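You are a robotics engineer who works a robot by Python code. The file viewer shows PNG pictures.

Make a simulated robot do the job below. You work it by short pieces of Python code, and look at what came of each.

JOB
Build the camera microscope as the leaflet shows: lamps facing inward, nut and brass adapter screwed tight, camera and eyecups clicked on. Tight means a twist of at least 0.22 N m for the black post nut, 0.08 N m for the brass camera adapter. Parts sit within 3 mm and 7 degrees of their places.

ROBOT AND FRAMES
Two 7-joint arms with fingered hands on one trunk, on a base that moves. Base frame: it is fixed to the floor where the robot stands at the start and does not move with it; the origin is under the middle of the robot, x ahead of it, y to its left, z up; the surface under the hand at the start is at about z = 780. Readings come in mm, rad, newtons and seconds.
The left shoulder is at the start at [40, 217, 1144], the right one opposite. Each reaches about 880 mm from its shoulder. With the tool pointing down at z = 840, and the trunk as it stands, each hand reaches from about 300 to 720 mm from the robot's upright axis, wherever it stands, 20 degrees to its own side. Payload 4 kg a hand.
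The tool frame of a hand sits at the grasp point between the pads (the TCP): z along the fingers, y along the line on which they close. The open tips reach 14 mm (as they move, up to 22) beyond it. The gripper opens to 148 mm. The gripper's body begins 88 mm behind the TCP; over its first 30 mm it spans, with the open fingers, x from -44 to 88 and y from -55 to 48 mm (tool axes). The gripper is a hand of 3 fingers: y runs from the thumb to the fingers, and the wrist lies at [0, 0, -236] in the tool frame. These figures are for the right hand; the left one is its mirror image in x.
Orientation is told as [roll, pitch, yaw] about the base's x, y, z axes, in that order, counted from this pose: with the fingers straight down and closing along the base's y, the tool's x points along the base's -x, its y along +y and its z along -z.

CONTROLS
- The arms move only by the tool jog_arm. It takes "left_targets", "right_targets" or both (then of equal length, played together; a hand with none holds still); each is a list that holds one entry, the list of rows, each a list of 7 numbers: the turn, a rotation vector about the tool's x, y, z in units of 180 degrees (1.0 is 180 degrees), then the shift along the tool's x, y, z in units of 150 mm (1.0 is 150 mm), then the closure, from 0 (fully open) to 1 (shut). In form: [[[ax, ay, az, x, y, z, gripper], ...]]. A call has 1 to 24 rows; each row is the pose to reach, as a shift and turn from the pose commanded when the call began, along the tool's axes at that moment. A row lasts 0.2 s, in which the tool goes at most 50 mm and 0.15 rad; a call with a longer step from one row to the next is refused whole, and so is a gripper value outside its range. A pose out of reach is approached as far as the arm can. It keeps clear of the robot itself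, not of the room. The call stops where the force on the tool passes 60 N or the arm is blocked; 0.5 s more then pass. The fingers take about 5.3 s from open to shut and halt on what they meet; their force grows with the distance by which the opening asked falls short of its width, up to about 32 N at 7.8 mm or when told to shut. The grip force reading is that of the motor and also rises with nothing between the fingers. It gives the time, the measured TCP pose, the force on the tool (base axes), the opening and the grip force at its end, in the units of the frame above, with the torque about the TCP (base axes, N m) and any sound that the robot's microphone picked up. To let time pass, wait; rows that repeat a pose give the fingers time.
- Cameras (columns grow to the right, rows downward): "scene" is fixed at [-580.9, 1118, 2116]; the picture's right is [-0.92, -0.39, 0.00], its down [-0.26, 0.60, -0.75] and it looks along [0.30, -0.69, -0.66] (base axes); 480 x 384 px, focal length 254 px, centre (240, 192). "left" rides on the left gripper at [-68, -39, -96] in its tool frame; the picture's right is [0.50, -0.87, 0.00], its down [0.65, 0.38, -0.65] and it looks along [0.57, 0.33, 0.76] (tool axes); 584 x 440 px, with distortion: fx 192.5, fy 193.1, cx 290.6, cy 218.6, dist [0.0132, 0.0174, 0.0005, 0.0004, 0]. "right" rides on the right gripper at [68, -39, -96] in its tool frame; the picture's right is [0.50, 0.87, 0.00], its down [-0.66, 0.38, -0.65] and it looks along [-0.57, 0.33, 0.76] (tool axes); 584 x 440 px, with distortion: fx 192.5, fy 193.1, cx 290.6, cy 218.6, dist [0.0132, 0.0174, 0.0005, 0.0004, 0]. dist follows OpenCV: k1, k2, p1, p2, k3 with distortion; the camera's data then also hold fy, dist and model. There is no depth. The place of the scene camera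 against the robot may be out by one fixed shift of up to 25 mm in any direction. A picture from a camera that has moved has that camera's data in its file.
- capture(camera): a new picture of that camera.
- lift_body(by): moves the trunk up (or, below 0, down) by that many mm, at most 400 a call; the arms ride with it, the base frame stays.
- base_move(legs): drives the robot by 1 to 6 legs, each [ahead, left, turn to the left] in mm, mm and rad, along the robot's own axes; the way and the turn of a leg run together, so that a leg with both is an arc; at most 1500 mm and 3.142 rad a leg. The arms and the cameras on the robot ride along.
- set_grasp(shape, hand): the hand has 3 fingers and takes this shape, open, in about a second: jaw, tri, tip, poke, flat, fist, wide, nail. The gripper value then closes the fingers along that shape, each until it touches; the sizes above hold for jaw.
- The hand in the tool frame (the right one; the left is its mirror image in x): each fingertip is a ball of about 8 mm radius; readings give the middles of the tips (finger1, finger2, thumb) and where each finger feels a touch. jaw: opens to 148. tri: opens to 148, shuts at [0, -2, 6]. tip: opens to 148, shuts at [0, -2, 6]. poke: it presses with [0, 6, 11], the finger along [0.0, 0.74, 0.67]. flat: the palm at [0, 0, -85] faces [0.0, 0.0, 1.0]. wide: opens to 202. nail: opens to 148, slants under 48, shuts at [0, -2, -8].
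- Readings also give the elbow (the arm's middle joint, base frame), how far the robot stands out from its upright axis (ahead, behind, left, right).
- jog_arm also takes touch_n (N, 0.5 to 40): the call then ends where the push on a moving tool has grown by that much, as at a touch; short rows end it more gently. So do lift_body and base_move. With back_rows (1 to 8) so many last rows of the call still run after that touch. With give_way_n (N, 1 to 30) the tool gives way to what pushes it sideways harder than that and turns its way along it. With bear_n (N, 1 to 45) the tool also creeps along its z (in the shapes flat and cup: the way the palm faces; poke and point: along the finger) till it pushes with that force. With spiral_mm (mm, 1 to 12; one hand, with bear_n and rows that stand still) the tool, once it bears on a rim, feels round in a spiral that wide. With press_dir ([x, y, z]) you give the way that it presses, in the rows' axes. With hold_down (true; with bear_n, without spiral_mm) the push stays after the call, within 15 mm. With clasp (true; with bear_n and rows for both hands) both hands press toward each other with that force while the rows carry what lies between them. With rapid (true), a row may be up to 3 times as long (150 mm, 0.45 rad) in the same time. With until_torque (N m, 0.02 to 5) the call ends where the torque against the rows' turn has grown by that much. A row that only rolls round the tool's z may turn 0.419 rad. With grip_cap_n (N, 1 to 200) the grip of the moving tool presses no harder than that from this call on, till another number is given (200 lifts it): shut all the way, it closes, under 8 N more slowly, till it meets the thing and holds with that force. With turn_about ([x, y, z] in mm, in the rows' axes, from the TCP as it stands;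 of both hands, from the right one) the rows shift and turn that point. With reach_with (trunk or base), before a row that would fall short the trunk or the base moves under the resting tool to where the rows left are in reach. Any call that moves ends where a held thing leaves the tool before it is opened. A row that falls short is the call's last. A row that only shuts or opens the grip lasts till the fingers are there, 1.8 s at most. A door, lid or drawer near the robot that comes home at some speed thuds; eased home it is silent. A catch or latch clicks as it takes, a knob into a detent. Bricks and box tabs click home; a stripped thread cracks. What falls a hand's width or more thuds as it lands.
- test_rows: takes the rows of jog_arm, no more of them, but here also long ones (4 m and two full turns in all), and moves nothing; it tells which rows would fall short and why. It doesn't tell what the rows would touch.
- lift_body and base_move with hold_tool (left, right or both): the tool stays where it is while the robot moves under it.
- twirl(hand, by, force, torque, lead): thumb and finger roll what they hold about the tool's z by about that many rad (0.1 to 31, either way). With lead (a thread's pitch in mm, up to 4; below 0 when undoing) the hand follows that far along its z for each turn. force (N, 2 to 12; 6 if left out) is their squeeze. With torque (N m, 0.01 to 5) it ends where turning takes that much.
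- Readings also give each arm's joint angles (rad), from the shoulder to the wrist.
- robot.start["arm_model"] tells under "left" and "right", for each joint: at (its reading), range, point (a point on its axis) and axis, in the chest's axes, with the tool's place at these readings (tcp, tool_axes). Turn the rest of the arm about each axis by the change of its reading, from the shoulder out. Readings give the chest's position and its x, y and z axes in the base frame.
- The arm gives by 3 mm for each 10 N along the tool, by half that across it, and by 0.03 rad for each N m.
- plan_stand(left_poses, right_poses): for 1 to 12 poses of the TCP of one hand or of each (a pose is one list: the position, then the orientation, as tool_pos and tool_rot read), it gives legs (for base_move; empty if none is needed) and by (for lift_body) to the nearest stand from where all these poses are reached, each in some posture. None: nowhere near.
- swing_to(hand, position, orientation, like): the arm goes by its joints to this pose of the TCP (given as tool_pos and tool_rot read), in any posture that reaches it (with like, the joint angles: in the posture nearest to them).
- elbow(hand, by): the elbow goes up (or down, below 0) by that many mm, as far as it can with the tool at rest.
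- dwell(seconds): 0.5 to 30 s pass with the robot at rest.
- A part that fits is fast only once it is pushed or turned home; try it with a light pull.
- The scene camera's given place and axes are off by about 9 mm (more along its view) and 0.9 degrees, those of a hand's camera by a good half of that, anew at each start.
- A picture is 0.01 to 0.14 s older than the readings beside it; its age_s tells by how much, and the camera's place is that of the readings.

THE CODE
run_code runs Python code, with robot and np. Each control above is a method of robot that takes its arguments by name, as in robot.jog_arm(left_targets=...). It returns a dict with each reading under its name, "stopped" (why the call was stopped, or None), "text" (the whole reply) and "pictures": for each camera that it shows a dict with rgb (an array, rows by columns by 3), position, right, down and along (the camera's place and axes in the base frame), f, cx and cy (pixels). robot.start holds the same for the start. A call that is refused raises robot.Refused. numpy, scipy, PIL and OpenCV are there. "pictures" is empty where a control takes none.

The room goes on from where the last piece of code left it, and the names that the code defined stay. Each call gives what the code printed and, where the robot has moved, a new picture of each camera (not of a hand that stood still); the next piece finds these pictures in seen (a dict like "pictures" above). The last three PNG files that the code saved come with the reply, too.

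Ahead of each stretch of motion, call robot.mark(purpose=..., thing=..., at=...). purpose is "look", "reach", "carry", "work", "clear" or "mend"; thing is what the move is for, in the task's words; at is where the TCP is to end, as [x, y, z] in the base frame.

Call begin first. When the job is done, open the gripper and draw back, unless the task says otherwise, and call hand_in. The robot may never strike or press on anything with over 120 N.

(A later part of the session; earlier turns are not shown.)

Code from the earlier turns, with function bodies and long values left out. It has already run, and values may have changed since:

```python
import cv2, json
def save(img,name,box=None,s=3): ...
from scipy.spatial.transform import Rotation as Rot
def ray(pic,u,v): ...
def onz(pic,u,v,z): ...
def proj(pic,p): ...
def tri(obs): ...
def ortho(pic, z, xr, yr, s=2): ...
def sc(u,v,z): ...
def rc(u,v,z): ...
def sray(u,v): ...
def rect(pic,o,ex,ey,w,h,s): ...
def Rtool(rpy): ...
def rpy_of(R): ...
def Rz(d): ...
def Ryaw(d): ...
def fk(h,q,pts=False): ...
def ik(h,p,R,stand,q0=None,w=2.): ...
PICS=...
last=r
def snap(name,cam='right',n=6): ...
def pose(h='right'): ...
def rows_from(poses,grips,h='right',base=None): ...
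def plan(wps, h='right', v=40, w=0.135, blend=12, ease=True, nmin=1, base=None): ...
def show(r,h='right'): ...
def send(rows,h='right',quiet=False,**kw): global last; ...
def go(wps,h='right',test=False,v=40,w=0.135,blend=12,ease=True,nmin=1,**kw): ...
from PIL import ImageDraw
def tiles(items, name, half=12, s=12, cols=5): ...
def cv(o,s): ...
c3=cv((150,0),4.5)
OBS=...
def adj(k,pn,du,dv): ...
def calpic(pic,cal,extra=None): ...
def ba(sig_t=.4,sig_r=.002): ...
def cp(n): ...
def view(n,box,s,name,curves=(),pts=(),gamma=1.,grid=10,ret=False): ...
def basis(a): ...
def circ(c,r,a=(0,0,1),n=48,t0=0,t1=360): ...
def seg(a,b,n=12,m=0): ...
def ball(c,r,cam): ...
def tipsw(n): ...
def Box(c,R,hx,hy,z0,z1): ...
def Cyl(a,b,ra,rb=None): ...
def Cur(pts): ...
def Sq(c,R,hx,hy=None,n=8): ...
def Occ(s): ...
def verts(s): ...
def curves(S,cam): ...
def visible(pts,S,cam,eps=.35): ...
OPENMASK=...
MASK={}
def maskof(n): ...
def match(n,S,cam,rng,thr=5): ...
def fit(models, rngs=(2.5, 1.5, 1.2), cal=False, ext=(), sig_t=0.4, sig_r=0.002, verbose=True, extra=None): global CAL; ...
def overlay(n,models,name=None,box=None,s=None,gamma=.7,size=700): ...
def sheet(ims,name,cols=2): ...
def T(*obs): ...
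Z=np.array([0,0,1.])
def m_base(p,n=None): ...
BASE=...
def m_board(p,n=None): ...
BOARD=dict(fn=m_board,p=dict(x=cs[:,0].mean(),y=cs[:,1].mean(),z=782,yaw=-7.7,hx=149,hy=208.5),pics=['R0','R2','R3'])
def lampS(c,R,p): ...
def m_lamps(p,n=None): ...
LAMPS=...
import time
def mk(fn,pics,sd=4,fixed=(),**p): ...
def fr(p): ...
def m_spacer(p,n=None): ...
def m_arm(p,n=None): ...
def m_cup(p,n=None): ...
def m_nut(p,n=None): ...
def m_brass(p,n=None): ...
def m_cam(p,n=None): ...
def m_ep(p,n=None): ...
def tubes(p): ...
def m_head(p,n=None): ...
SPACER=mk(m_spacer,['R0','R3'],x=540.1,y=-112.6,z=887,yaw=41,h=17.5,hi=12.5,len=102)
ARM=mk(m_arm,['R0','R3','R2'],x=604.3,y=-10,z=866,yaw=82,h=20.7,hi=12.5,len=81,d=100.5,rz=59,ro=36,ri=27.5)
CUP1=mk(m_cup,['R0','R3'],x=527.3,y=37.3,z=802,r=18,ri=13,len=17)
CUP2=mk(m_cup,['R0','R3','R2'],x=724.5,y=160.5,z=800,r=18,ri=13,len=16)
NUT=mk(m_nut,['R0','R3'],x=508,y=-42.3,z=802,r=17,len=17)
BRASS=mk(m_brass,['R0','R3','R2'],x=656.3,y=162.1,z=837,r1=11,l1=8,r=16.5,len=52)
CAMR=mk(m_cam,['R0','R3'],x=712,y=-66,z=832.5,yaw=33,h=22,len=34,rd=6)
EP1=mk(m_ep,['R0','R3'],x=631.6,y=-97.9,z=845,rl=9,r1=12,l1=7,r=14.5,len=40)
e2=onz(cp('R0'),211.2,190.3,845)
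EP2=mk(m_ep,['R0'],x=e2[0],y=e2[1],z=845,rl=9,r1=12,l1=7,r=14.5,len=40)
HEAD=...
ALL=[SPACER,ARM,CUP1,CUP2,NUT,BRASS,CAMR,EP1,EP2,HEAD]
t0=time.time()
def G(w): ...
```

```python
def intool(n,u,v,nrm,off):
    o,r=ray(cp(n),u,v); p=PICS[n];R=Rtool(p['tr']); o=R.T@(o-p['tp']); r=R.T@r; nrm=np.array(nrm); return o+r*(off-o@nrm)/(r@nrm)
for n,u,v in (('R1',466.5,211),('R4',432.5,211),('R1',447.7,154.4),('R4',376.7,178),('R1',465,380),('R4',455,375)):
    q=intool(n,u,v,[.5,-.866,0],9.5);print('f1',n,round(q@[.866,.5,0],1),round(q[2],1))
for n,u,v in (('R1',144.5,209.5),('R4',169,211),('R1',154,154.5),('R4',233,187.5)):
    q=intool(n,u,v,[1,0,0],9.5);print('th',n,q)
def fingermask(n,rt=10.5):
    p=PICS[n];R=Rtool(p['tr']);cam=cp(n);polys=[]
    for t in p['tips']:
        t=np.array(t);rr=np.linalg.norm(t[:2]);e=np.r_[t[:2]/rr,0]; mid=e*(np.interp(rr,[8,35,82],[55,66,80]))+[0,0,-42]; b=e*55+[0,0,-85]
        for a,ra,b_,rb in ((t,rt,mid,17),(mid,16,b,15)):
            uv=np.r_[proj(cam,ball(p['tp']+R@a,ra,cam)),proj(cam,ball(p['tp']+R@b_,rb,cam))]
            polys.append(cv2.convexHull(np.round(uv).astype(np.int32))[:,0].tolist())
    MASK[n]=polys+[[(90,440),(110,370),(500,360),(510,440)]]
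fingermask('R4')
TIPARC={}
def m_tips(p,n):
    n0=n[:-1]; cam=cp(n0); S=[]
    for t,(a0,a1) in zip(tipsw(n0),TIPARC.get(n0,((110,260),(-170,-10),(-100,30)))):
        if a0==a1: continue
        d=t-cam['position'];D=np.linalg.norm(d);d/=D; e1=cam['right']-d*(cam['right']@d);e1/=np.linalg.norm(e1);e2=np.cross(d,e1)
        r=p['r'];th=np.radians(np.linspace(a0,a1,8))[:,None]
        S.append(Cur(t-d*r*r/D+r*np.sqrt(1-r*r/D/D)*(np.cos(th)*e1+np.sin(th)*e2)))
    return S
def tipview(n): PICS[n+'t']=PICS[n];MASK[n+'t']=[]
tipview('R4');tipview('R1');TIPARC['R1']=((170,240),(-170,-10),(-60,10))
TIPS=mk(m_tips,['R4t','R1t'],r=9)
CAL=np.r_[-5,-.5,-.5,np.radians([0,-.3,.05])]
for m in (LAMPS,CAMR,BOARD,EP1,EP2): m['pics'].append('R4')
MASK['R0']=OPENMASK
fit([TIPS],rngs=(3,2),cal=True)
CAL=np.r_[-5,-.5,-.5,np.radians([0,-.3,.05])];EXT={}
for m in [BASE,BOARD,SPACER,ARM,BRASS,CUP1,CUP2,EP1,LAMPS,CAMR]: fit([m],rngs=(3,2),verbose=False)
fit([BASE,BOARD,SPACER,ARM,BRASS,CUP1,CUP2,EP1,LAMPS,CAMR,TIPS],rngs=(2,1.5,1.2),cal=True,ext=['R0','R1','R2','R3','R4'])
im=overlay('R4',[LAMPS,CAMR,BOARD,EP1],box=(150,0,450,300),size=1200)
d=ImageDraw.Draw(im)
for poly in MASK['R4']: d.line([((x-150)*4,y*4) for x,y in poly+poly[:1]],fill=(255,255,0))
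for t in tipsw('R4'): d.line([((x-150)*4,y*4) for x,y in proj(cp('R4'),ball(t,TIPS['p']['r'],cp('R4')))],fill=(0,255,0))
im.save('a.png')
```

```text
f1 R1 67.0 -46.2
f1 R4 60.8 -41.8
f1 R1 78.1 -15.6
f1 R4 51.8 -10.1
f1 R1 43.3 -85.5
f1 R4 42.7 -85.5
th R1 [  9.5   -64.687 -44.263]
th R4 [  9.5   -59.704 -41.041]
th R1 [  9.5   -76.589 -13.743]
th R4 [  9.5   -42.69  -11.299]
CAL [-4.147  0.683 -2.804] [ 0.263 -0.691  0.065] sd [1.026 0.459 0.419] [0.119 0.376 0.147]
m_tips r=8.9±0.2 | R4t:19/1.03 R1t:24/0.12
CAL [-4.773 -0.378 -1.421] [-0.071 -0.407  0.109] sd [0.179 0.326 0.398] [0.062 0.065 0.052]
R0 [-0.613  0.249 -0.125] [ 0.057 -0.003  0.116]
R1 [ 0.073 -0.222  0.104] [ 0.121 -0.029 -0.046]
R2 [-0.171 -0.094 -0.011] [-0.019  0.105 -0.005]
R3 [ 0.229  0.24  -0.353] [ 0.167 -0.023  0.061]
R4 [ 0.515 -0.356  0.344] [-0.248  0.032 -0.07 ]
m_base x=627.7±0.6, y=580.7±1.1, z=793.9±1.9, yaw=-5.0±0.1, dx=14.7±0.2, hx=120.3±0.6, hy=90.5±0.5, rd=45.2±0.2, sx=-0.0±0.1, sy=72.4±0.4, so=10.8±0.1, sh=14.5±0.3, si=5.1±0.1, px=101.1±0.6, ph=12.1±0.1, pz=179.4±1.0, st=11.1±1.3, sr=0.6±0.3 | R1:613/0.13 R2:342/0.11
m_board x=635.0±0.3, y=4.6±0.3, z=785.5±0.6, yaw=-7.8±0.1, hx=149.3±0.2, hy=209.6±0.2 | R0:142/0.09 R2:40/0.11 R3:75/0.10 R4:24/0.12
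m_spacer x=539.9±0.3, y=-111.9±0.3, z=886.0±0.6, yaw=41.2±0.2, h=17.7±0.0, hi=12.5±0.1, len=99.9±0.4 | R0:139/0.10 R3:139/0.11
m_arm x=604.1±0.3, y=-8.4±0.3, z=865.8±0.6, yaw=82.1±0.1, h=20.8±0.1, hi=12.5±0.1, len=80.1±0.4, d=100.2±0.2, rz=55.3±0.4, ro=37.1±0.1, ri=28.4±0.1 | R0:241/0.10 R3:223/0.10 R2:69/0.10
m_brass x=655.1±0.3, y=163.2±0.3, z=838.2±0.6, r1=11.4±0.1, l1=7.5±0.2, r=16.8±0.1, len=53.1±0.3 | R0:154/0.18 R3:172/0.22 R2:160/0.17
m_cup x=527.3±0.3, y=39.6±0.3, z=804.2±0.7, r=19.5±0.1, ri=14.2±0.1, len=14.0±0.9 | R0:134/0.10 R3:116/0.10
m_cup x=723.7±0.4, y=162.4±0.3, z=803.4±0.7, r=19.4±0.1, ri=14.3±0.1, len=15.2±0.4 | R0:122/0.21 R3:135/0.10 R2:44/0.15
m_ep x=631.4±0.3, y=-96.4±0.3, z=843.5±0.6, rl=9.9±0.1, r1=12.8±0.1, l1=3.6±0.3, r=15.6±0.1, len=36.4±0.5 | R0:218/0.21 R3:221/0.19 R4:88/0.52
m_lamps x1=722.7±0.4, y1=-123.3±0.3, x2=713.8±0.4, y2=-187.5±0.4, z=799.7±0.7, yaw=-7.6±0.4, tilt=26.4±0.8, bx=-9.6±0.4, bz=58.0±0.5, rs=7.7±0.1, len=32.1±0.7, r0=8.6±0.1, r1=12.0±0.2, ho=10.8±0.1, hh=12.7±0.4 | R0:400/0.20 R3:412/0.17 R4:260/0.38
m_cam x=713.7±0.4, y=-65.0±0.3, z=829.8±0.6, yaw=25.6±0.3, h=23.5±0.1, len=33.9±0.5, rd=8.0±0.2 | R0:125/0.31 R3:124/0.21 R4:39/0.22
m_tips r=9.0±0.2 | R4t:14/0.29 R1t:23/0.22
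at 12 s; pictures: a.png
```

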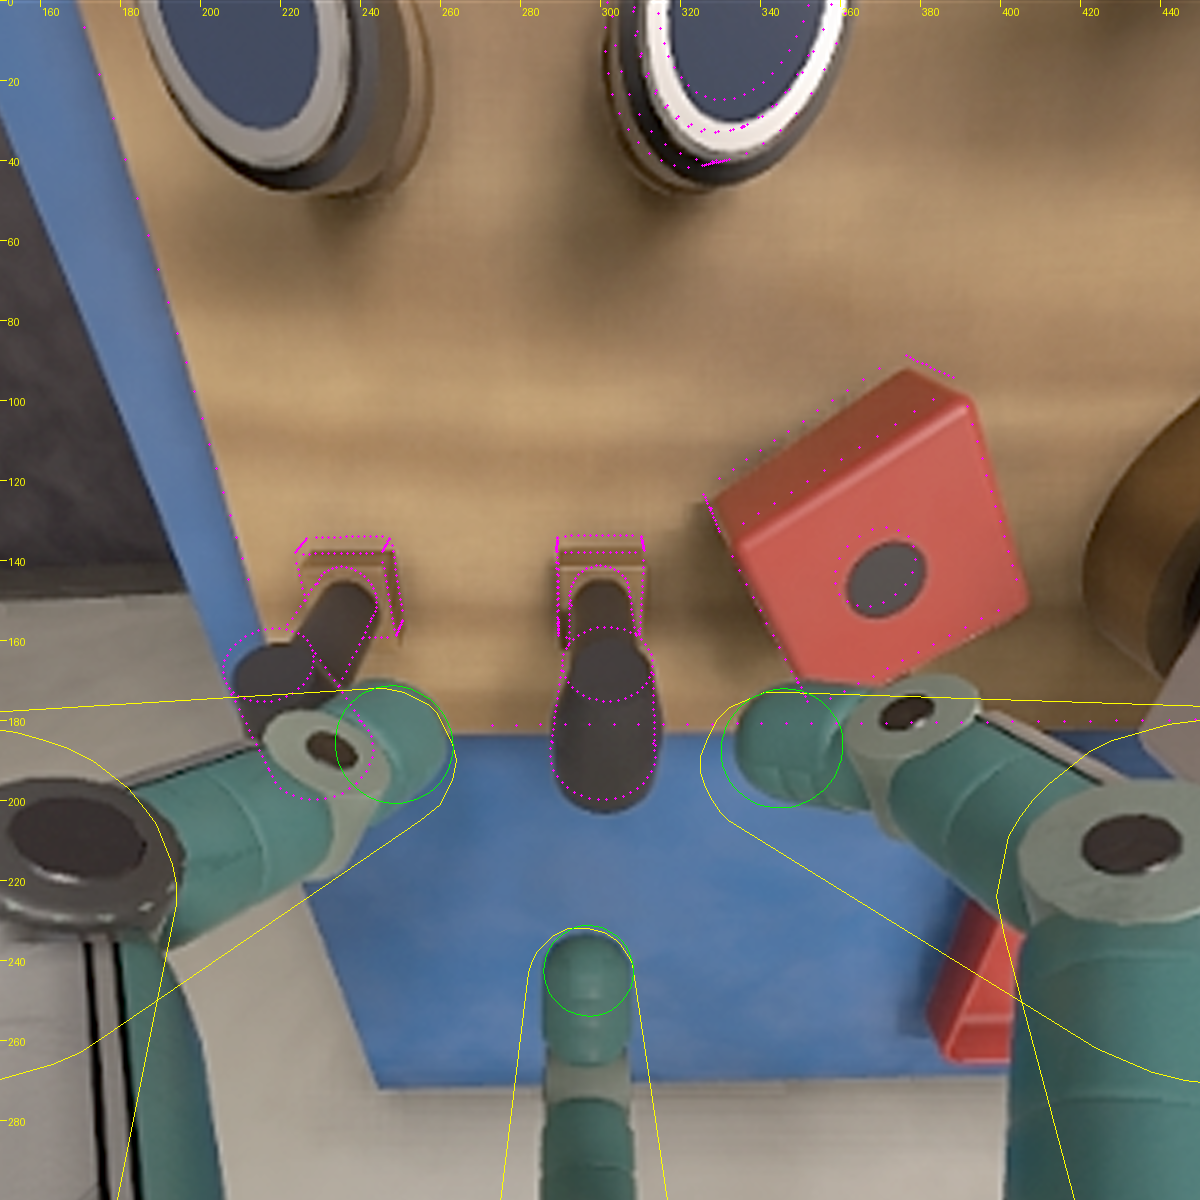

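```python
for n in ('R0','R1','R2','R3','R4'):
    p=PICS[n];R=Rtool(p['tr']);print(n,R.T@(p['position']-p['tp']),R.T@p['along'],R.T@p['right'])
OBS['dot']['R4']=(371.6,144.7)
OBS['back1']={'R0':(215.7,232.3),'R3':(217.2,214.3),'R4':(302.3,169.5)}
OBS['tabc']={'R3':c3(338,1214),'R4':(244.5,272)}
OBS['hold2']={'R3':(199.8,194.2),'R4':(248.3,137.7),'R0':(202.9,200.8)}
OBS['camc']={'R3':(253,170.6),'R4':(377,91),'R0':(255,216.5)}
c_,PT=ba()
c_,PT=ba(1,.004)
```

```text
R0 [ 70.319 -38.241 -95.53 ] [-0.565  0.327  0.757] [ 0.499  0.866 -0.002]
R1 [ 68.676 -37.659 -95.319] [-0.565  0.328  0.757] [0.502 0.865 0.   ]
R2 [ 69.804 -38.583 -95.601] [-0.568  0.326  0.755] [0.499 0.866 0.001]
R3 [ 69.778 -40.312 -96.007] [-0.568  0.326  0.756] [0.499 0.866 0.002]
R4 [ 69.922 -38.288 -96.118] [-0.567  0.326  0.756] [0.499 0.867 0.001]
cal [-5.837 -3.34  -2.265] [-0.291  0.054 -0.006] sd [1.556 4.17  4.698] [0.175 0.218 0.126]
R0 [0.094 0.095 0.09 ] [ 0.002 -0.061  0.059]
R1 [ 0.095 -0.023 -0.018] [-0.019 -0.054  0.023]
R2 [-0.387  0.048  0.027] [ 0.034  0.088 -0.059]
R3 [ 0.371  0.13  -0.026] [ 0.081 -0.058 -0.016]
R4 [-0.198 -0.301 -0.071] [-0.042  0.019 -0.003]
bd_c [810.9 194.5 784.5] [ 0.  -0.2  0.  -0.2 -0.1  0.3]
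arm1 [621.  -31.  864.3] [-0.3  0.1  0.1 -0.1]
arm2 [579.5 -25.3 865.1] [-0.2  0.1  0.  -0.1]
arm3 [584.8  14.9 865.5] [ 0.7 -0.1 -0.1  0.2]
arm4 [626.4  10.  865.2] [ 0.1 -0.  -0.   0. ]
dot [711.3 -62.9 832.6] [ 0.2  0.3 -0.  -0.  -0.1 -0. ]
ep1 [631.4 -96.1 843.1] [-0.3  0.2  0.1 -0.2]
brass [654.  164.9 837.8] [ 0.1 -0.1  0.   0.4  0.1 -0.2]
b_nr [514.  496.8 802.9] [-0.2  0.3 -0.1 -0.2]
b_nl [527.9 673.1 800.3] [ 0.2 -0.2  0.   0.1]
b_fr [748.7 478.9 798.1] [-0.2  0.1  0.2 -0.2 -0.1  0. ]
sock1 [617.7 505.9 815. ] [ 0.1 -0.1  0.   0.1]
leaf_br [764.1 229.7 782.7] [ 0.  0.  0. -0. -0.  0.]
blue1 [ 514.3 -109.9  884.8] [-0.2  0.1  0.  -0.1]
blue2 [540.6 -86.6 884.7] [ 0.1 -0.  -0.   0. ]
blue3 [ 564.1 -113.4  884. ] [ 0.2 -0.1 -0.1  0.1]
blue4 [ 537.7 -137.1  884.1] [-0.  0.  0. -0.]
back1 [ 713.6 -121.4  855.5] [ 0.2 -0.3 -0.1  0.2  0.   0. ]
tabc [ 955.3 -256.8  776.9] [ 0.  -0.1 -0.   0. ]
hold2 [ 705.  -174.2  787.3] [ 0.3  0.1 -0.1 -0.1 -0.1  0.1]
camc [680.7 -52.5 797.8] [ 0.1 -0.1 -0.  -0.  -0.1  0.2]
cal [-5.183 -2.001 -1.525] [-0.162 -0.128 -0.041] sd [2.229 4.053 4.413] [0.27  0.275 0.192]
R0 [0.335 0.095 0.279] [ 0.016 -0.06   0.082]
R1 [ 0.186 -0.022 -0.262] [-0.035 -0.077  0.075]
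R2 [-0.644  0.115  0.452] [ 0.051  0.079 -0.075]
R3 [ 0.626  0.335 -0.287] [ 0.081 -0.085 -0.032]
R4 [-0.561 -0.584 -0.153] [-0.068  0.035 -0.045]
bd_c [811.8 193.5 784.2] [ 0.  -0.2  0.  -0.1 -0.1  0.2]
arm1 [622.  -31.1 864.5] [-0.3  0.1  0.1 -0.1]
arm2 [580.6 -25.4 865.4] [-0.2  0.1  0.  -0.1]
arm3 [586.   14.8 865.6] [ 0.6 -0.1 -0.1  0.2]
arm4 [627.5   9.9 865.3] [ 0.1 -0.  -0.   0. ]
dot [712.2 -63.3 832.6] [ 0.1  0.1 -0.  -0.  -0.1  0. ]
ep1 [632.2 -96.2 843.6] [-0.3  0.2  0.1 -0.2]
brass [654.7 164.2 838. ] [ 0.2 -0.  -0.   0.1  0.  -0.1]
b_nr [514.9 497.  803.3] [-0.2  0.2 -0.1 -0.2]
b_nl [529.1 672.9 800.6] [ 0.1 -0.2  0.   0.1]
b_fr [750.9 479.4 796. ] [-0.1  0.   0.1 -0.1 -0.1  0. ]
sock1 [618.7 506.3 814.6] [ 0.1 -0.2  0.   0.2]
leaf_br [765.2 228.8 782.2] [ 0.   0.1  0.  -0.  -0.   0. ]
blue1 [ 515.4 -109.7  885.3] [-0.2  0.1  0.  -0.1]
blue2 [541.7 -86.5 885.2] [ 0. -0. -0.  0.]
blue3 [ 565.1 -113.3  884.6] [ 0.2 -0.1 -0.1  0.1]
blue4 [ 538.7 -136.9  884.8] [-0.  0.  0. -0.]
back1 [ 714.4 -121.7  855.7] [ 0.2 -0.4 -0.1  0.3  0.   0. ]
tabc [ 956.4 -258.3  776.1] [ 0.  -0.1 -0.   0. ]
hold2 [ 705.3 -174.5  788.1] [ 0.2  0.2 -0.  -0.1 -0.1 -0. ]
camc [681.5 -52.9 797.8] [ 0.  -0.1 -0.   0.  -0.1  0.1]
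at 12 s; pictures: none, as the robot has not moved
```

```python
for i in range(3):
    c=robot.capture(camera='right');p=c['pictures']['right'];print(p['position'],p['along'],p['age_s'],list(c.keys()))
print(seen['right']['position'], last['pictures'].keys())
if last['pictures']: print(last['pictures']['right']['position'])
Rm=Rot.from_matrix([Rtool(PICS[n]['tr']).T@np.stack([PICS[n][k] for k in ('right','down','along')],1) for n in ('R0','R1','R2','R3','R4')])
print(np.degrees((Rm*Rm.mean().inv()).as_rotvec())); RM=Rm.mean().as_matrix(); print(RM)
for n in PICS: PICS[n].setdefault('raw',{k:PICS[n][k] for k in ('position','right','down','along')})
CM=np.array([69.7,-38.6,-95.7])
def setcam(p,a):
    R=Rtool(p['tr']); p['position']=a*(p['tp']+R@CM)+(1-a)*p['raw']['position']
    for k,v in zip(('right','down','along'),(R@RM).T): p[k]=a*v+(1-a)*p['raw'][k]
import io,contextlib
for a in (0,.5,1):
    for p in PICS.values(): setcam(p,a)
    s=io.StringIO()
    with contextlib.redirect_stdout(s): ba(1,.002)
    print(a,'\n'.join(s.getvalue().split('\n')[:6]))
```

```text
[ 648.4 -114.5  993.9] [ 0.646 -0.096 -0.757] 0.031 ['stopped', 'text', 'taken', 'pictures']
[ 648.4 -114.5  993.9] [ 0.646 -0.096 -0.757] 0.031 ['stopped', 'text', 'taken', 'pictures']
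[ 648.4 -114.5  993.9] [ 0.646 -0.096 -0.757] 0.031 ['stopped', 'text', 'taken', 'pictures']
[ 648.4 -114.5  993.9] dict_keys([])
[[-0.074  0.129  0.027]
 [ 0.015  0.055 -0.161]
 [ 0.008 -0.095  0.037]
 [ 0.031 -0.067  0.038]
 [ 0.02  -0.021  0.058]]
[[ 0.5   -0.655 -0.567]
 [ 0.866  0.378  0.327]
 [ 0.001 -0.654  0.756]]
0 cal [-5.428 -2.119 -1.687] [-0.154 -0.081 -0.007] sd [2.15  4.048 4.432] [0.236 0.242 0.163]
R0 [0.372 0.163 0.479] [ 0.001 -0.023  0.059]
R1 [ 0.216 -0.044 -0.163] [-0.013 -0.028  0.034]
R2 [-0.83   0.109  0.265] [ 0.019  0.032 -0.047]
R3 [ 0.748  0.392 -0.322] [ 0.029 -0.034 -0.031]
R4 [-0.609 -0.73  -0.227] [-0.018  0.014 -0.011]
0.5 cal [-5.651 -1.116 -0.951] [-0.123 -0.091 -0.018] sd [2.04  3.773 4.171] [0.224 0.234 0.157]
R0 [0.191 0.09  0.256] [0.009 0.006 0.063]
R1 [ 0.25   0.034 -0.164] [-0.01  -0.03   0.044]
R2 [-0.653  0.036  0.297] [ 0.014  0.026 -0.049]
R3 [ 0.502  0.136 -0.245] [ 0.003 -0.038 -0.039]
R4 [-0.351 -0.309 -0.135] [-0.01   0.013 -0.014]
1 cal [-5.842 -0.106 -0.18 ] [-0.089 -0.11  -0.03 ] sd [1.983 3.66  4.061] [0.219 0.231 0.154]
R0 [0.007 0.006 0.056] [0.017 0.038 0.066]
R1 [ 0.28   0.121 -0.166] [-0.007 -0.032  0.055]
R2 [-0.472 -0.045  0.327] [ 0.009  0.02  -0.049]
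R3 [ 0.268 -0.131 -0.172] [-0.025 -0.042 -0.047]
R4 [-0.11   0.049 -0.034] [-0.001  0.011 -0.017]
at 12 s; pictures: none, as the robot has not moved
```

```python
for p in PICS.values(): setcam(p,.9)
def fingermask(n,rt=10.5):
    p=PICS[n];R=Rtool(p['tr']);cam=cp(n);polys=[]
    for t,bs in zip(p['tips'],([(396,350),(512,400)],[(279,365),(319,365)],[(108,390),(215,350)])):
        t=np.array(t);rr=np.linalg.norm(t[:2]);e=np.r_[t[:2]/rr,0]; mid=e*(np.interp(rr,[8,35,82],[50,60,67]))+[0,0,-42]
        A=proj(cam,ball(p['tp']+R@t,rt,cam));B=proj(cam,ball(p['tp']+R@mid,14,cam));D=proj(cam,ball(p['tp']+R@(t+e*np.interp(rr,[8,35,82],[18,16,-4])+[0,0,-16]),11,cam))
        for uv in (np.r_[A,D],np.r_[D,B],np.r_[B,bs]): polys.append(cv2.convexHull(np.round(uv).astype(np.int32))[:,0].tolist())
    MASK[n]=polys+[[(90,440),(110,370),(500,360),(510,440)]]
def snap(name,cam='right',n=5):
    acc=0
    for i in range(n):
        p=robot.capture(camera=cam)['pictures'][cam]; acc=acc+p['rgb'].astype(float)
    p=dict(p); p['rgb']=np.round(acc/n).astype(np.uint8); PICS[name]=p
    if cam=='right':
        p['tp']=np.array(last['right_tool_pos']);p['tr']=np.array(last['right_tool_rot']);p['tips']=last['right_fingertips']
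        p['raw']={k:p[k] for k in ('position','right','down','along')}; setcam(p,.9); fingermask(name)
        d=np.linalg.norm(p['position']-p['raw']['position'])
        if d>2.5: print('camera place differs by',p['position']-p['raw']['position'])
    return p
fingermask('R4')
with contextlib.redirect_stdout(io.StringIO()): CAL,PT=ba(.4,.002)
print(CAL,{k:np.round(PT[k],1) for k in ('dot','back1','ep1','sock1','b_nr')});EXT={}
CAMR['p'].update(x=PT['dot'][0],y=PT['dot'][1],z=PT['dot'][2],rd=7);BASE['p'].update(sr=3,st=10);BASE['sd']['sr']=.3;BASE['p0']['sr']=3
LAMPS['p'].update(x1=724,x2=715)
MS=[BASE,BOARD,SPACER,ARM,BRASS,CUP1,CUP2,EP1,LAMPS,CAMR]
for m in MS: fit([m],rngs=(3,2),verbose=False)
fit(MS+[TIPS],rngs=(2.5,2,1.5,1.2),cal=True,ext=['R0','R1','R2','R3','R4'])
def tipsover(n,im,box):
    d=ImageDraw.Draw(im); s=im.width/(box[2]-box[0])
    for t in tipsw(n): d.line([((x-box[0])*s,(y-box[1])*s) for x,y in proj(cp(n),ball(t,TIPS['p']['r'],cp(n)))],fill=(0,255,0))
    return im
im=overlay('R4',[LAMPS,CAMR,BOARD,EP1],box=(150,0,450,300),size=1200)
d=ImageDraw.Draw(im)
for poly in MASK['R4']: d.line([((x-150)*4,y*4) for x,y in poly+poly[:1]],fill=(255,255,0))
tipsover('R4',im,(150,0,450,300)).save('a.png')
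```

```text
[-5.806 -0.374 -0.456 -0.002 -0.002 -0.001] {'dot': array([714.4, -63.6, 832.4]), 'back1': array([ 716.8, -122.1,  855.4]), 'ep1': array([634.4, -96.4, 843.8]), 'sock1': array([620.8, 507.2, 811.9]), 'b_nr': array([515.9, 498.4, 799.2])}
CAL [-5.183  0.199 -1.068] [-0.073 -0.197 -0.039] sd [0.173 0.302 0.366] [0.059 0.063 0.049]
R0 [-0.214  0.16  -0.029] [0.048 0.004 0.054]
R1 [ 0.011 -0.043 -0.049] [ 0.073 -0.047  0.055]
R2 [-0.145 -0.127  0.137] [-0.073  0.046 -0.066]
R3 [0.261 0.06  0.123] [-0.018 -0.045  0.011]
R4 [-0.053 -0.285 -0.28 ] [ 0.037  0.034 -0.014]
m_base x=627.2±0.6, y=579.9±1.0, z=795.8±1.9, yaw=-4.8±0.1, dx=14.7±0.2, hx=119.7±0.6, hy=90.1±0.5, rd=45.0±0.2, sx=-0.0±0.1, sy=72.1±0.4, so=10.8±0.1, sh=14.5±0.3, si=5.1±0.1, px=100.7±0.6, ph=12.1±0.1, pz=178.6±1.0, st=8.3±0.6, sr=2.8±0.2 | R1:600/0.13 R2:342/0.11
m_board x=636.8±0.3, y=5.1±0.3, z=786.0±0.6, yaw=-7.5±0.1, hx=149.3±0.2, hy=209.6±0.2 | R0:141/0.10 R2:39/0.10 R3:75/0.10 R4:30/0.09
m_spacer x=542.3±0.3, y=-111.7±0.3, z=886.0±0.5, yaw=41.4±0.2, h=17.7±0.0, hi=12.5±0.1, len=99.7±0.4 | R0:140/0.10 R3:139/0.10
m_arm x=606.2±0.3, y=-7.8±0.2, z=866.0±0.6, yaw=82.4±0.1, h=20.9±0.1, hi=12.5±0.1, len=79.7±0.4, d=100.1±0.2, rz=55.0±0.4, ro=37.0±0.1, ri=28.4±0.1 | R0:241/0.10 R3:223/0.10 R2:69/0.10
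m_brass x=656.3±0.3, y=163.8±0.3, z=838.7±0.6, r1=11.3±0.1, l1=7.5±0.2, r=16.8±0.1, len=53.1±0.3 | R0:154/0.19 R3:171/0.23 R2:163/0.16
m_cup x=529.1±0.3, y=39.8±0.3, z=804.3±0.6, r=19.5±0.1, ri=14.3±0.1, len=14.0±0.9 | R0:134/0.10 R3:116/0.10
m_cup x=724.8±0.4, y=163.3±0.3, z=804.0±0.6, r=19.4±0.1, ri=14.3±0.1, len=15.1±0.4 | R0:124/0.20 R3:135/0.10 R2:43/0.12
m_ep x=632.1±0.3, y=-95.4±0.3, z=843.1±0.6, rl=11.4±0.1, r1=11.4±0.1, l1=3.3±0.3, r=14.1±0.1, len=36.3±0.7 | R0:218/0.40 R3:201/0.41 R4:108/0.34
m_lamps x1=725.6±0.4, y1=-122.9±0.3, x2=717.1±0.4, y2=-187.2±0.4, z=799.7±0.6, yaw=-7.6±0.3, tilt=25.2±0.7, bx=-10.4±0.2, bz=57.4±0.4, rs=7.8±0.1, len=33.2±0.5, r0=8.3±0.1, r1=12.1±0.1, ho=10.9±0.1, hh=13.1±0.3 | R0:403/0.20 R3:402/0.19 R4:355/0.19
m_cam x=714.8±0.4, y=-63.3±0.3, z=832.2±0.6, yaw=26.0±0.2, h=23.0±0.1, len=35.0±0.3, rd=8.0±0.1 | R0:123/0.20 R3:123/0.20 R4:113/0.20
m_tips r=9.0±0.2 | R4t:13/0.43 R1t:24/0.13
at 12 s; pictures: a.png
```

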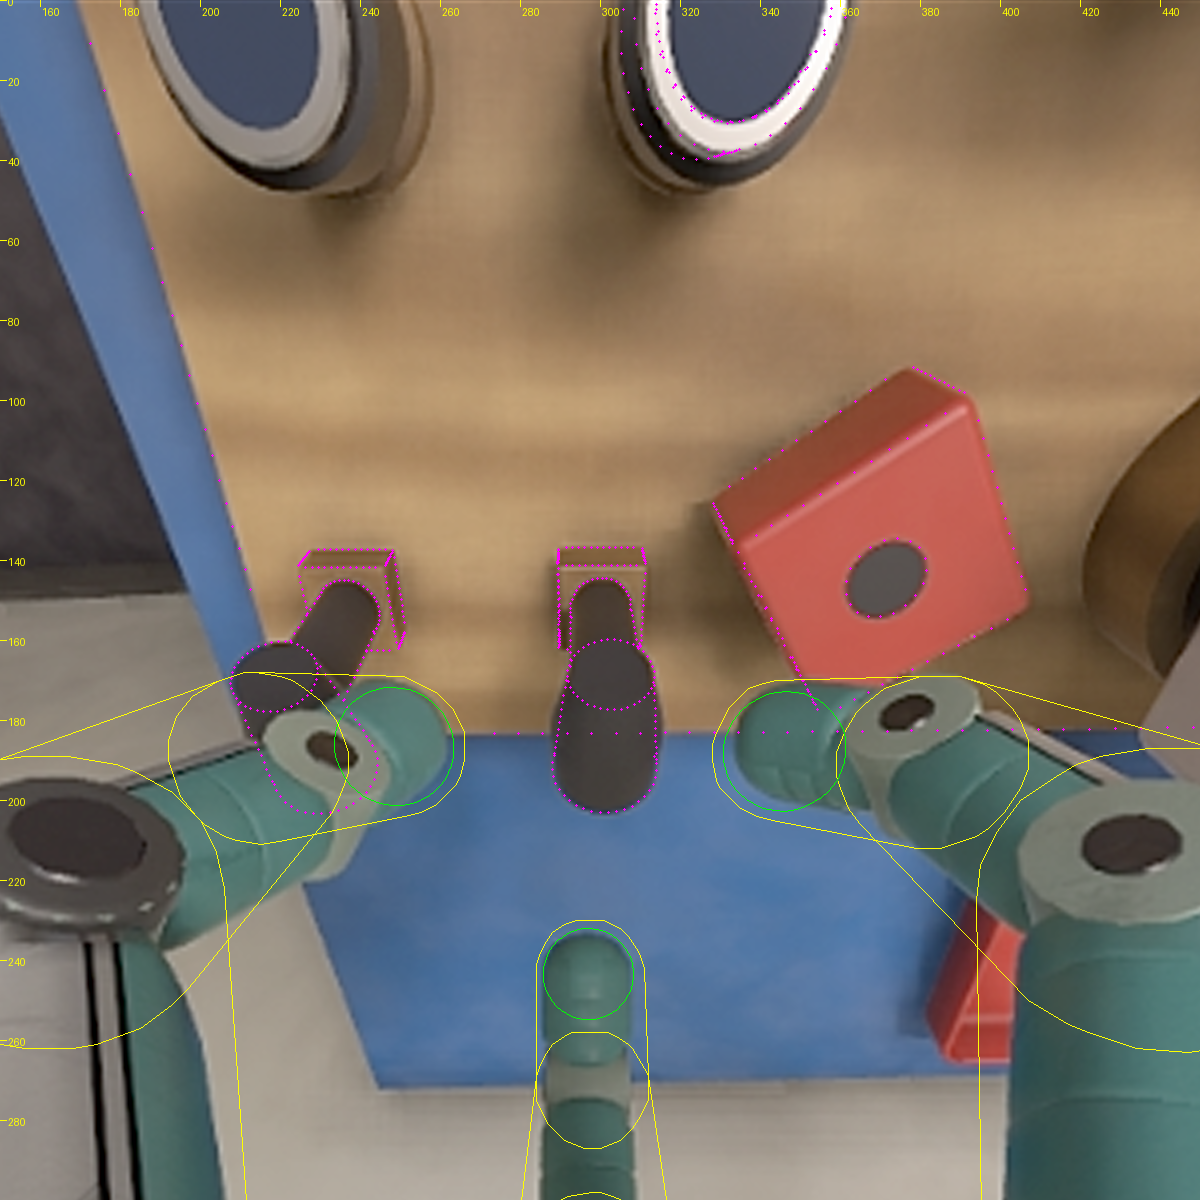

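```python
lp=LAMPS['p']; x,y=lp['x1'],lp['y1']; zg=lp['z']+25+6
robot.mark(purpose="reach",thing="lamp",at=[x,y,zg])
go([((x,y,884),Ryaw(22.4),G(40))],v=20)
snap('R5')
tipsover('R5',overlay('R5',[LAMPS,CAMR,BOARD],box=(170,60,430,290),size=1200),(170,60,430,290)).save('a.png')
```

```text
t 13.9 stop: None | pos [728.0, -124.2, 883.1] rot deg [-0.06  0.11 22.52] | F [-0.1, -0.3, 0.1] T [0.03, -0.01, 0.03] | w 38.5 gf 0.2 
  tips [[24.2, 13.6, 5.5], [-23.7, 14.4, 6.2], [-0.5, -28.1, 6.3]] q [1.51, 1.726, -1.597, 1.333, -2.105, 1.799, 0.749]
  > right joints allow a turn about the tool's z of: [2.269, -3.665]
at 14 s; pictures: scene, right, a.png
```

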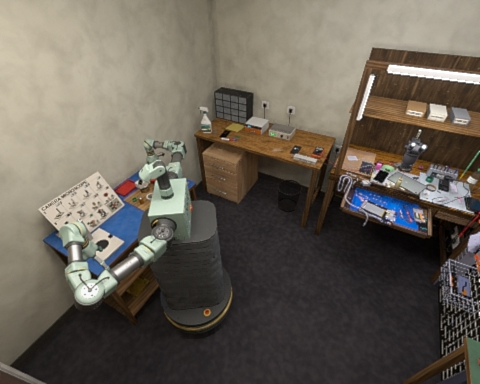

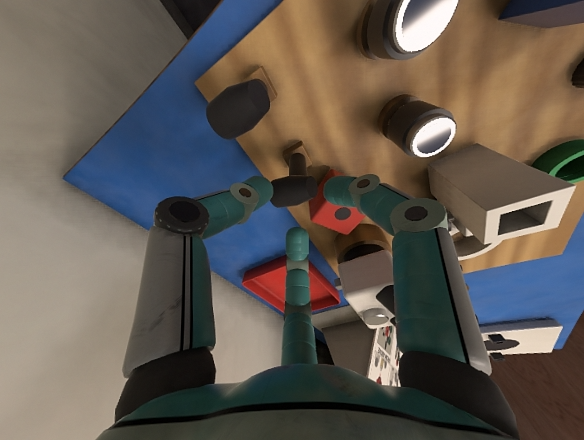

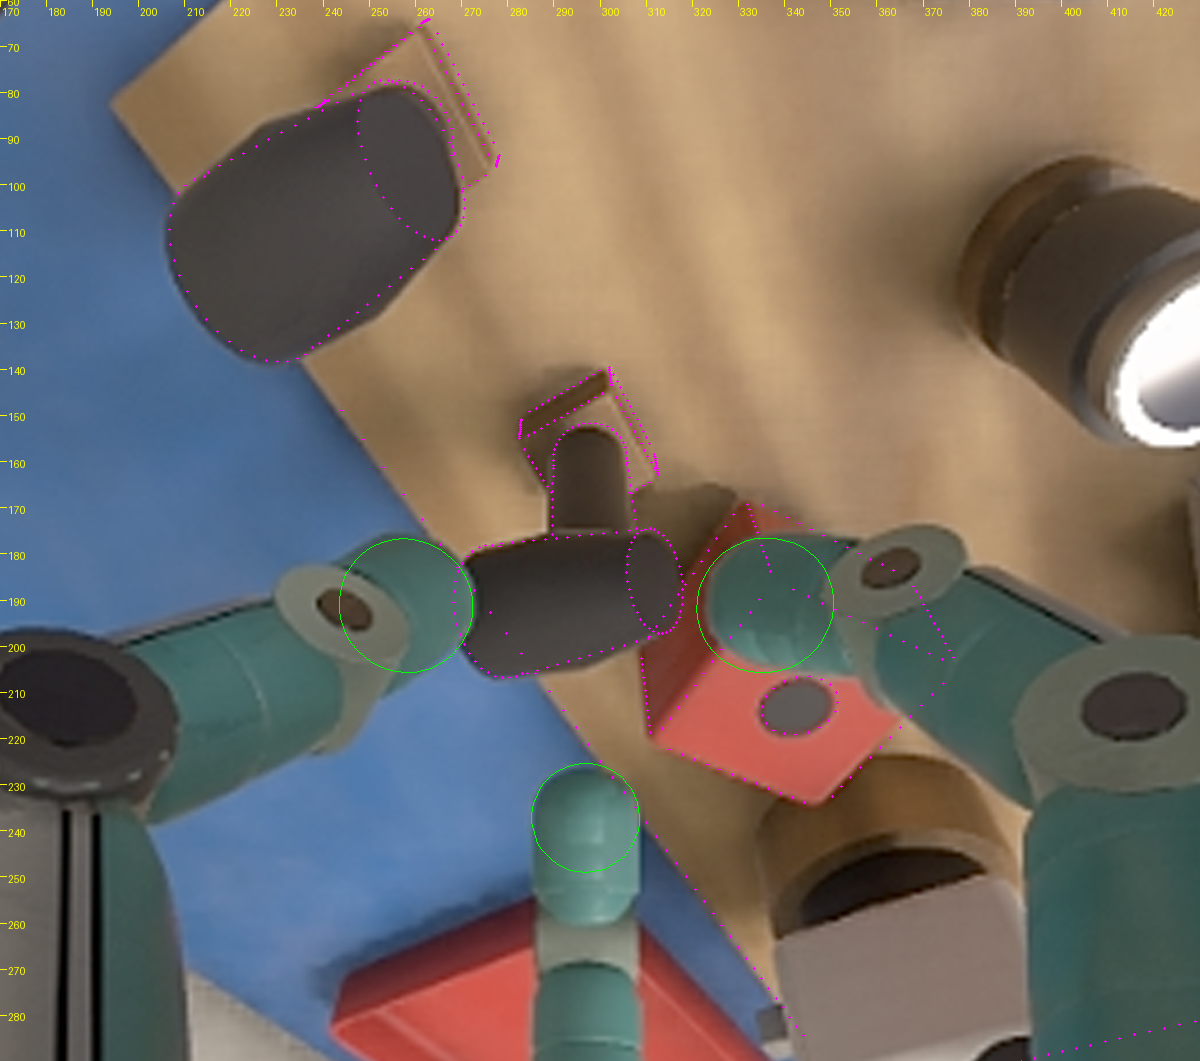

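```python
for m in (LAMPS,CAMR,BOARD,ARM): m['pics'].append('R5')
tipview('R5');TIPS['pics'].append('R5t')
for n in ('R4','R5'): TIPARC[n]=((0,0),(-170,-10),(-100,30))
MS=[BASE,BOARD,SPACER,ARM,BRASS,CUP1,CUP2,LAMPS,CAMR]
fit(MS+[TIPS],rngs=(2,1.5,1.2),cal=True,ext=['R0','R1','R2','R3','R4','R5'])
lp=LAMPS['p']; x,y=lp['x1'],lp['y1']; zg=lp['z']+25+6
go([((x+.3,y-.7,876),Ryaw(22.4),None),((x+.3,y-.7,846),None,None)],v=9,blend=2,touch_n=5)
```

```text
CAL [-5.138  0.081 -1.103] [-0.083 -0.214 -0.057] sd [0.156 0.233 0.287] [0.053 0.057 0.044]
R0 [-0.195  0.174  0.091] [ 0.038 -0.004  0.06 ]
R1 [-0.046 -0.068 -0.057] [ 0.068 -0.019  0.058]
R2 [-0.141 -0.129  0.244] [-0.085  0.06  -0.058]
R3 [0.373 0.127 0.164] [-0.04  -0.065  0.027]
R4 [ 0.273 -0.38  -0.494] [-0.04  -0.042 -0.027]
R5 [-0.408  0.076 -0.065] [ 0.016  0.082 -0.04 ]
m_base x=627.1±0.6, y=579.8±1.0, z=795.7±1.8, yaw=-4.8±0.1, dx=14.7±0.2, hx=119.7±0.6, hy=90.1±0.5, rd=45.0±0.2, sx=-0.0±0.1, sy=72.1±0.4, so=10.8±0.1, sh=14.6±0.3, si=5.1±0.1, px=100.7±0.5, ph=12.1±0.1, pz=178.6±1.0, st=8.3±0.6, sr=2.8±0.2 | R1:600/0.13 R2:342/0.11
m_board x=636.9±0.3, y=4.9±0.2, z=786.1±0.5, yaw=-7.5±0.1, hx=149.4±0.2, hy=209.6±0.2 | R0:142/0.10 R2:39/0.11 R3:76/0.10 R4:30/0.10 R5:49/0.10
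m_spacer x=542.4±0.3, y=-111.8±0.2, z=886.0±0.4, yaw=41.5±0.2, h=17.7±0.0, hi=12.5±0.1, len=99.6±0.4 | R0:140/0.10 R3:139/0.10
m_arm x=606.2±0.2, y=-7.8±0.2, z=866.1±0.4, yaw=82.4±0.1, h=20.8±0.0, hi=12.6±0.1, len=79.5±0.2, d=100.0±0.1, rz=54.8±0.2, ro=37.0±0.1, ri=28.3±0.1 | R0:242/0.10 R3:223/0.10 R2:69/0.09 R5:117/0.11
m_brass x=656.3±0.3, y=163.6±0.3, z=838.8±0.5, r1=11.3±0.1, l1=7.5±0.2, r=16.8±0.1, len=53.0±0.3 | R0:154/0.19 R3:171/0.22 R2:163/0.17
m_cup x=529.2±0.3, y=39.7±0.2, z=804.3±0.5, r=19.5±0.1, ri=14.3±0.1, len=14.0±0.9 | R0:134/0.10 R3:116/0.10
m_cup x=724.7±0.4, y=163.2±0.3, z=804.1±0.5, r=19.4±0.1, ri=14.2±0.1, len=15.1±0.4 | R0:124/0.20 R3:135/0.10 R2:43/0.13
m_lamps x1=725.8±0.3, y1=-123.1±0.2, x2=717.3±0.3, y2=-187.2±0.3, z=800.0±0.5, yaw=-7.7±0.2, tilt=25.4±0.4, bx=-10.6±0.1, bz=57.4±0.3, rs=7.8±0.0, len=33.4±0.2, r0=8.0±0.1, r1=12.3±0.1, ho=10.8±0.0, hh=13.2±0.3 | R0:410/0.20 R3:404/0.18 R4:357/0.19 R5:371/0.18
m_cam x=715.2±0.3, y=-63.5±0.2, z=831.6±0.4, yaw=25.9±0.2, h=23.1±0.1, len=35.0±0.3, rd=8.0±0.1 | R0:122/0.20 R3:123/0.20 R4:113/0.20 R5:59/0.18
m_tips r=9.0±0.1 | R4t:10/0.35 R1t:24/0.12 R5t:14/0.35
t 16.0 stop: None | pos [724.2, -123.3, 847.4] rot deg [ 0.17 -0.29 22.52] | F [-0.3, -0.5, 1.4] T [-0.01, 0.01, 0.02] | w 38.3 gf 0.0 
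  tips [[24.2, 13.6, 5.5], [-23.7, 14.4, 6.2], [-0.5, -28.1, 6.3]] q [1.491, 1.724, -1.707, 1.337, -1.99, 1.62, 0.829]
  > right joints allow a turn about the tool's z of: [2.094, -3.84]
at 16 s; pictures: scene, right
```

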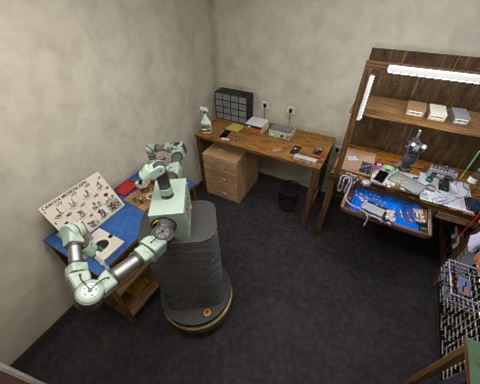

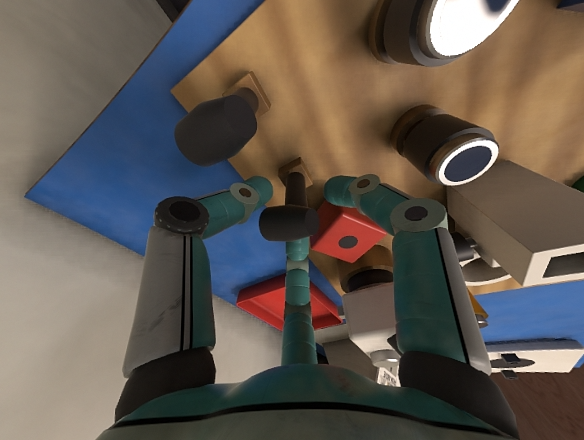

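```python
def grip(g,n=1,h='right',**kw): return send([[0,0,0,0,0,0,g]]*n,h,**kw)
def go_grip(wps,g,v=9,blend=2,n=1,**kw):
    poses,grips=plan(wps,v=v,blend=blend); return send(rows_from(poses+[poses[-1]]*n,grips+[g]*n),**kw)
p,R=pose()
go_grip([((725.2,-123.2,831),R,G(32))],1,grip_cap_n=18)
snap('R6')
tipsover('R6',overlay('R6',[LAMPS,CAMR],box=(220,130,380,280),size=1100),(220,130,380,280)).save('a.png')
```

```text
t 18.9 stop: None | pos [725.5, -124.7, 829.4] rot deg [ 0.06 -0.29 22.52] | F [0.0, 0.2, 0.0] T [0.0, 0.0, 0.01] | w 11.3 gf 17.8 
  tips [[11.5, 6.8, 4.8], [-10.7, 6.0, 5.2], [0.3, -11.2, 5.3]] q [1.473, 1.707, -1.758, 1.318, -1.934, 1.539, 0.852]
  > right_touch: [[6.2, 5.3, 5.3], [-7.4, 3.9, 4.8], [-1.2, -7.1, 4.9]]
  > right joints allow a turn about the tool's z of: [2.094, -3.84]
camera place differs by [-1.988 -3.169  1.63 ]
at 19 s; pictures: scene, right, a.png
```

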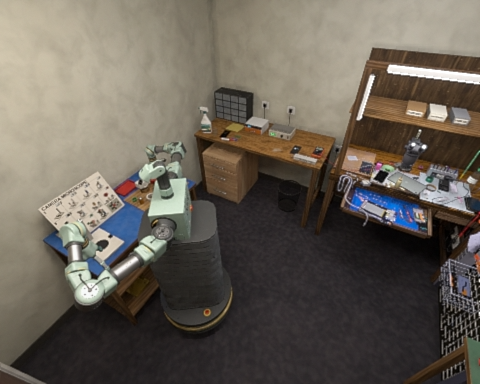

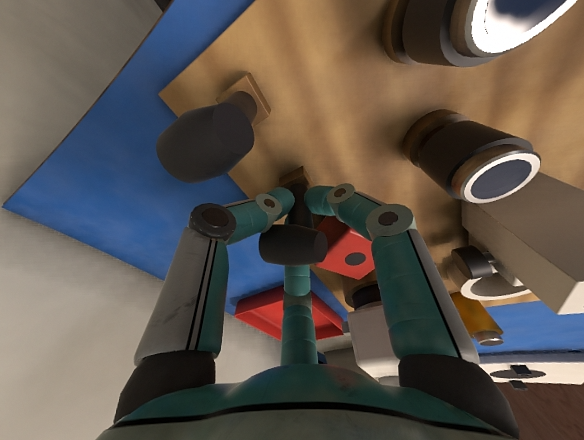

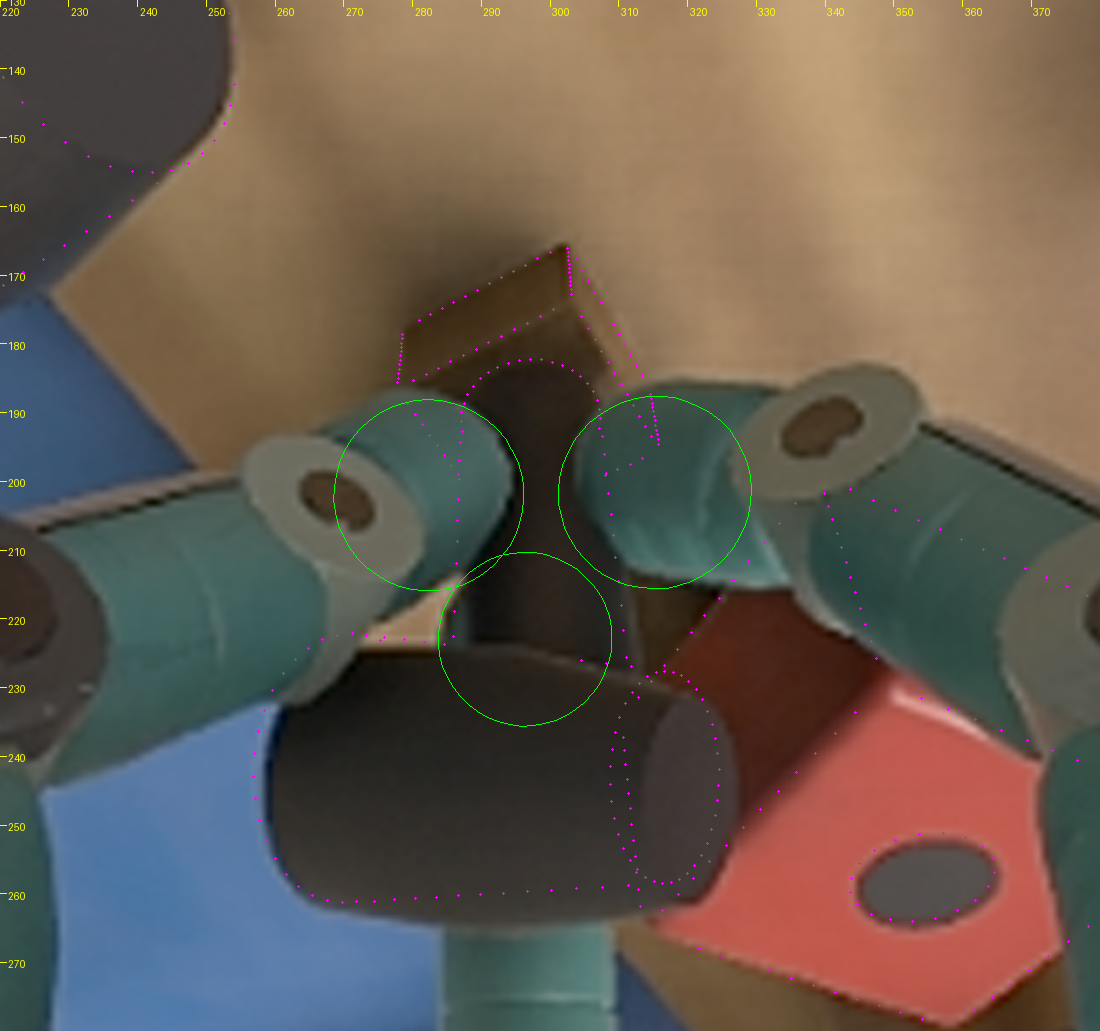

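```python
_setcam=setcam
def setcam(p,a): _setcam(p,1.)
for p_ in PICS.values(): setcam(p_,1)
p,R=pose()
robot.mark(purpose="carry",thing="lamp",at=[621,508,840])
W=[(p+[0,0,22],R,None),(p+[-8,6,70],R,None),((650,-30,955),Ryaw(42),None),((621,440,940),Ryaw(108),None),((621,508,872),Ryaw(115.4),None)]
go(W,test=True)
go(W,blend=8)
snap('R7')
tipsover('R7',overlay('R7',[BASE],box=(220,110,380,260),size=1100),(220,110,380,260)).save('a.png')
```

```text
22 rows: every row is in reach
right fingertips at the last pose, as now bent (base frame): [[622.0, 495.0, 866.0], [613.0, 517.0, 865.0], [634.0, 514.0, 866.0]]
t 20.3 stop: stopped in row 5 (right hand): the held thing left the tool; the commanded pose is now the measured one | pos [695.3, -84.4, 918.2] rot deg [-0.17 -0.11 29.16] | F [0.5, 0.0, 0.4] T [0.0, -0.05, 0.01] | w 0.2 gf 0.0 
  tips [[7.6, 5.9, 5.8], [-8.4, 4.8, 6.4], [0.0, -8.1, 5.3]] q [1.545, 1.81, -1.511, 1.604, -2.203, 1.953, 0.747]
  > right joints allow a turn about the tool's z of: [2.618, -3.84]
  > stopped in row 5 (right hand): the held thing left the tool; the commanded pose is now the measured one
at 20 s; pictures: scene, right, a.png
```

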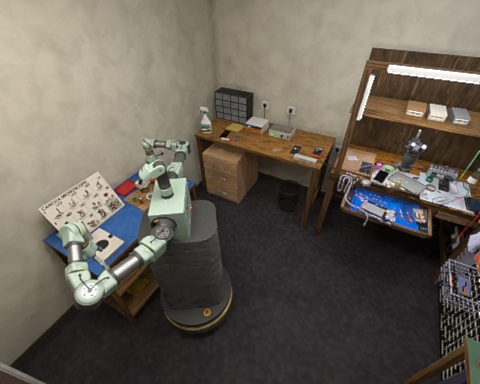

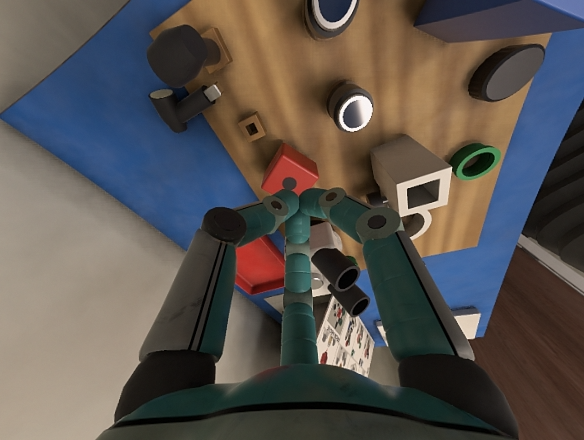

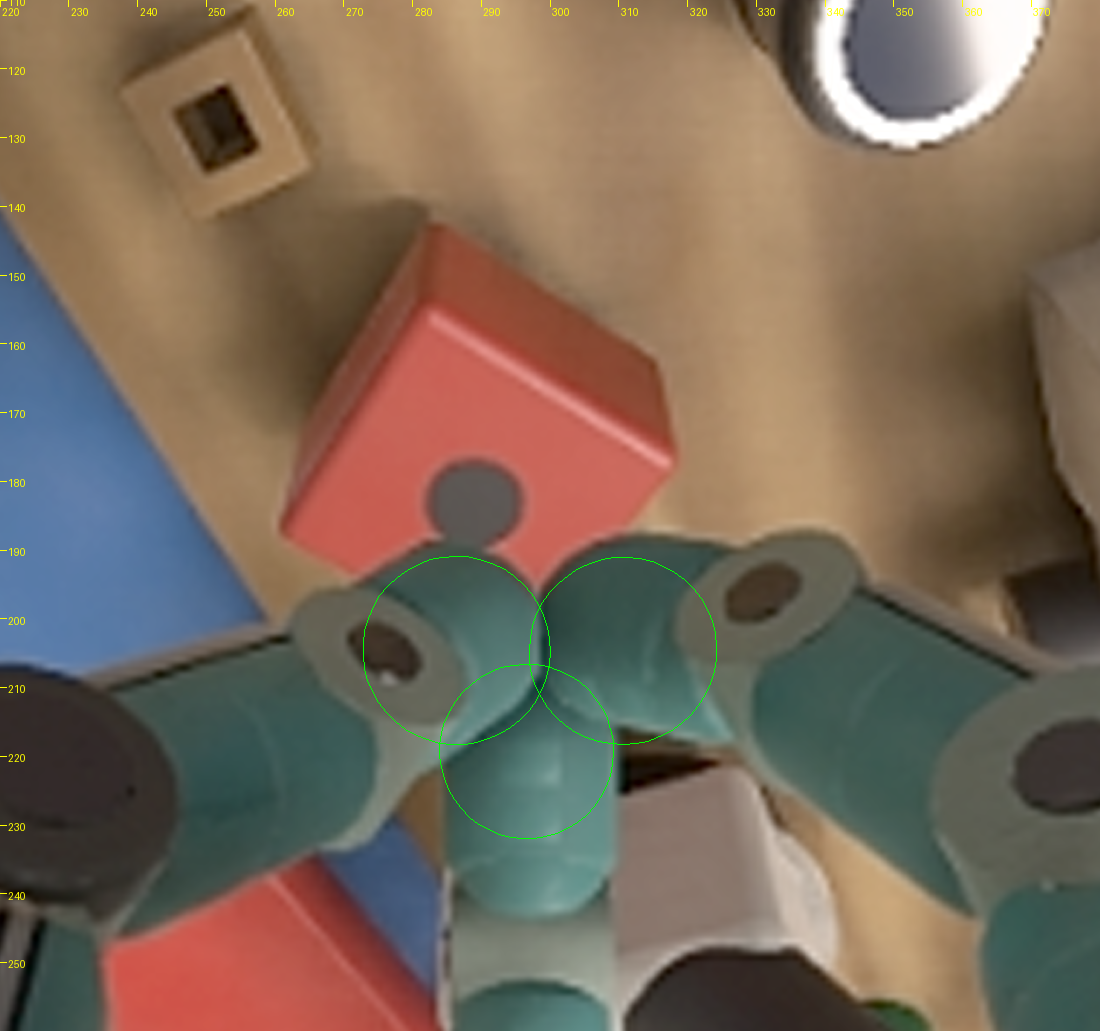

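```python
time.sleep(1)
snap('R8')
print(np.abs(PICS['R8']['rgb'].astype(float)-PICS['R7']['rgb'])[70:140,140:230].mean())
view('R8',(135,10,285,150),8,'a.png',gamma=.6)
overlay('R8',[LAMPS,CAMR,BOARD,SPACER,ARM,NUT,CUP1,EP1,EP2],'b.png',box=(100,0,584,330),size=1400)
```

```text
1.5007936507936508
at 20 s; pictures: a.png, b.png
```

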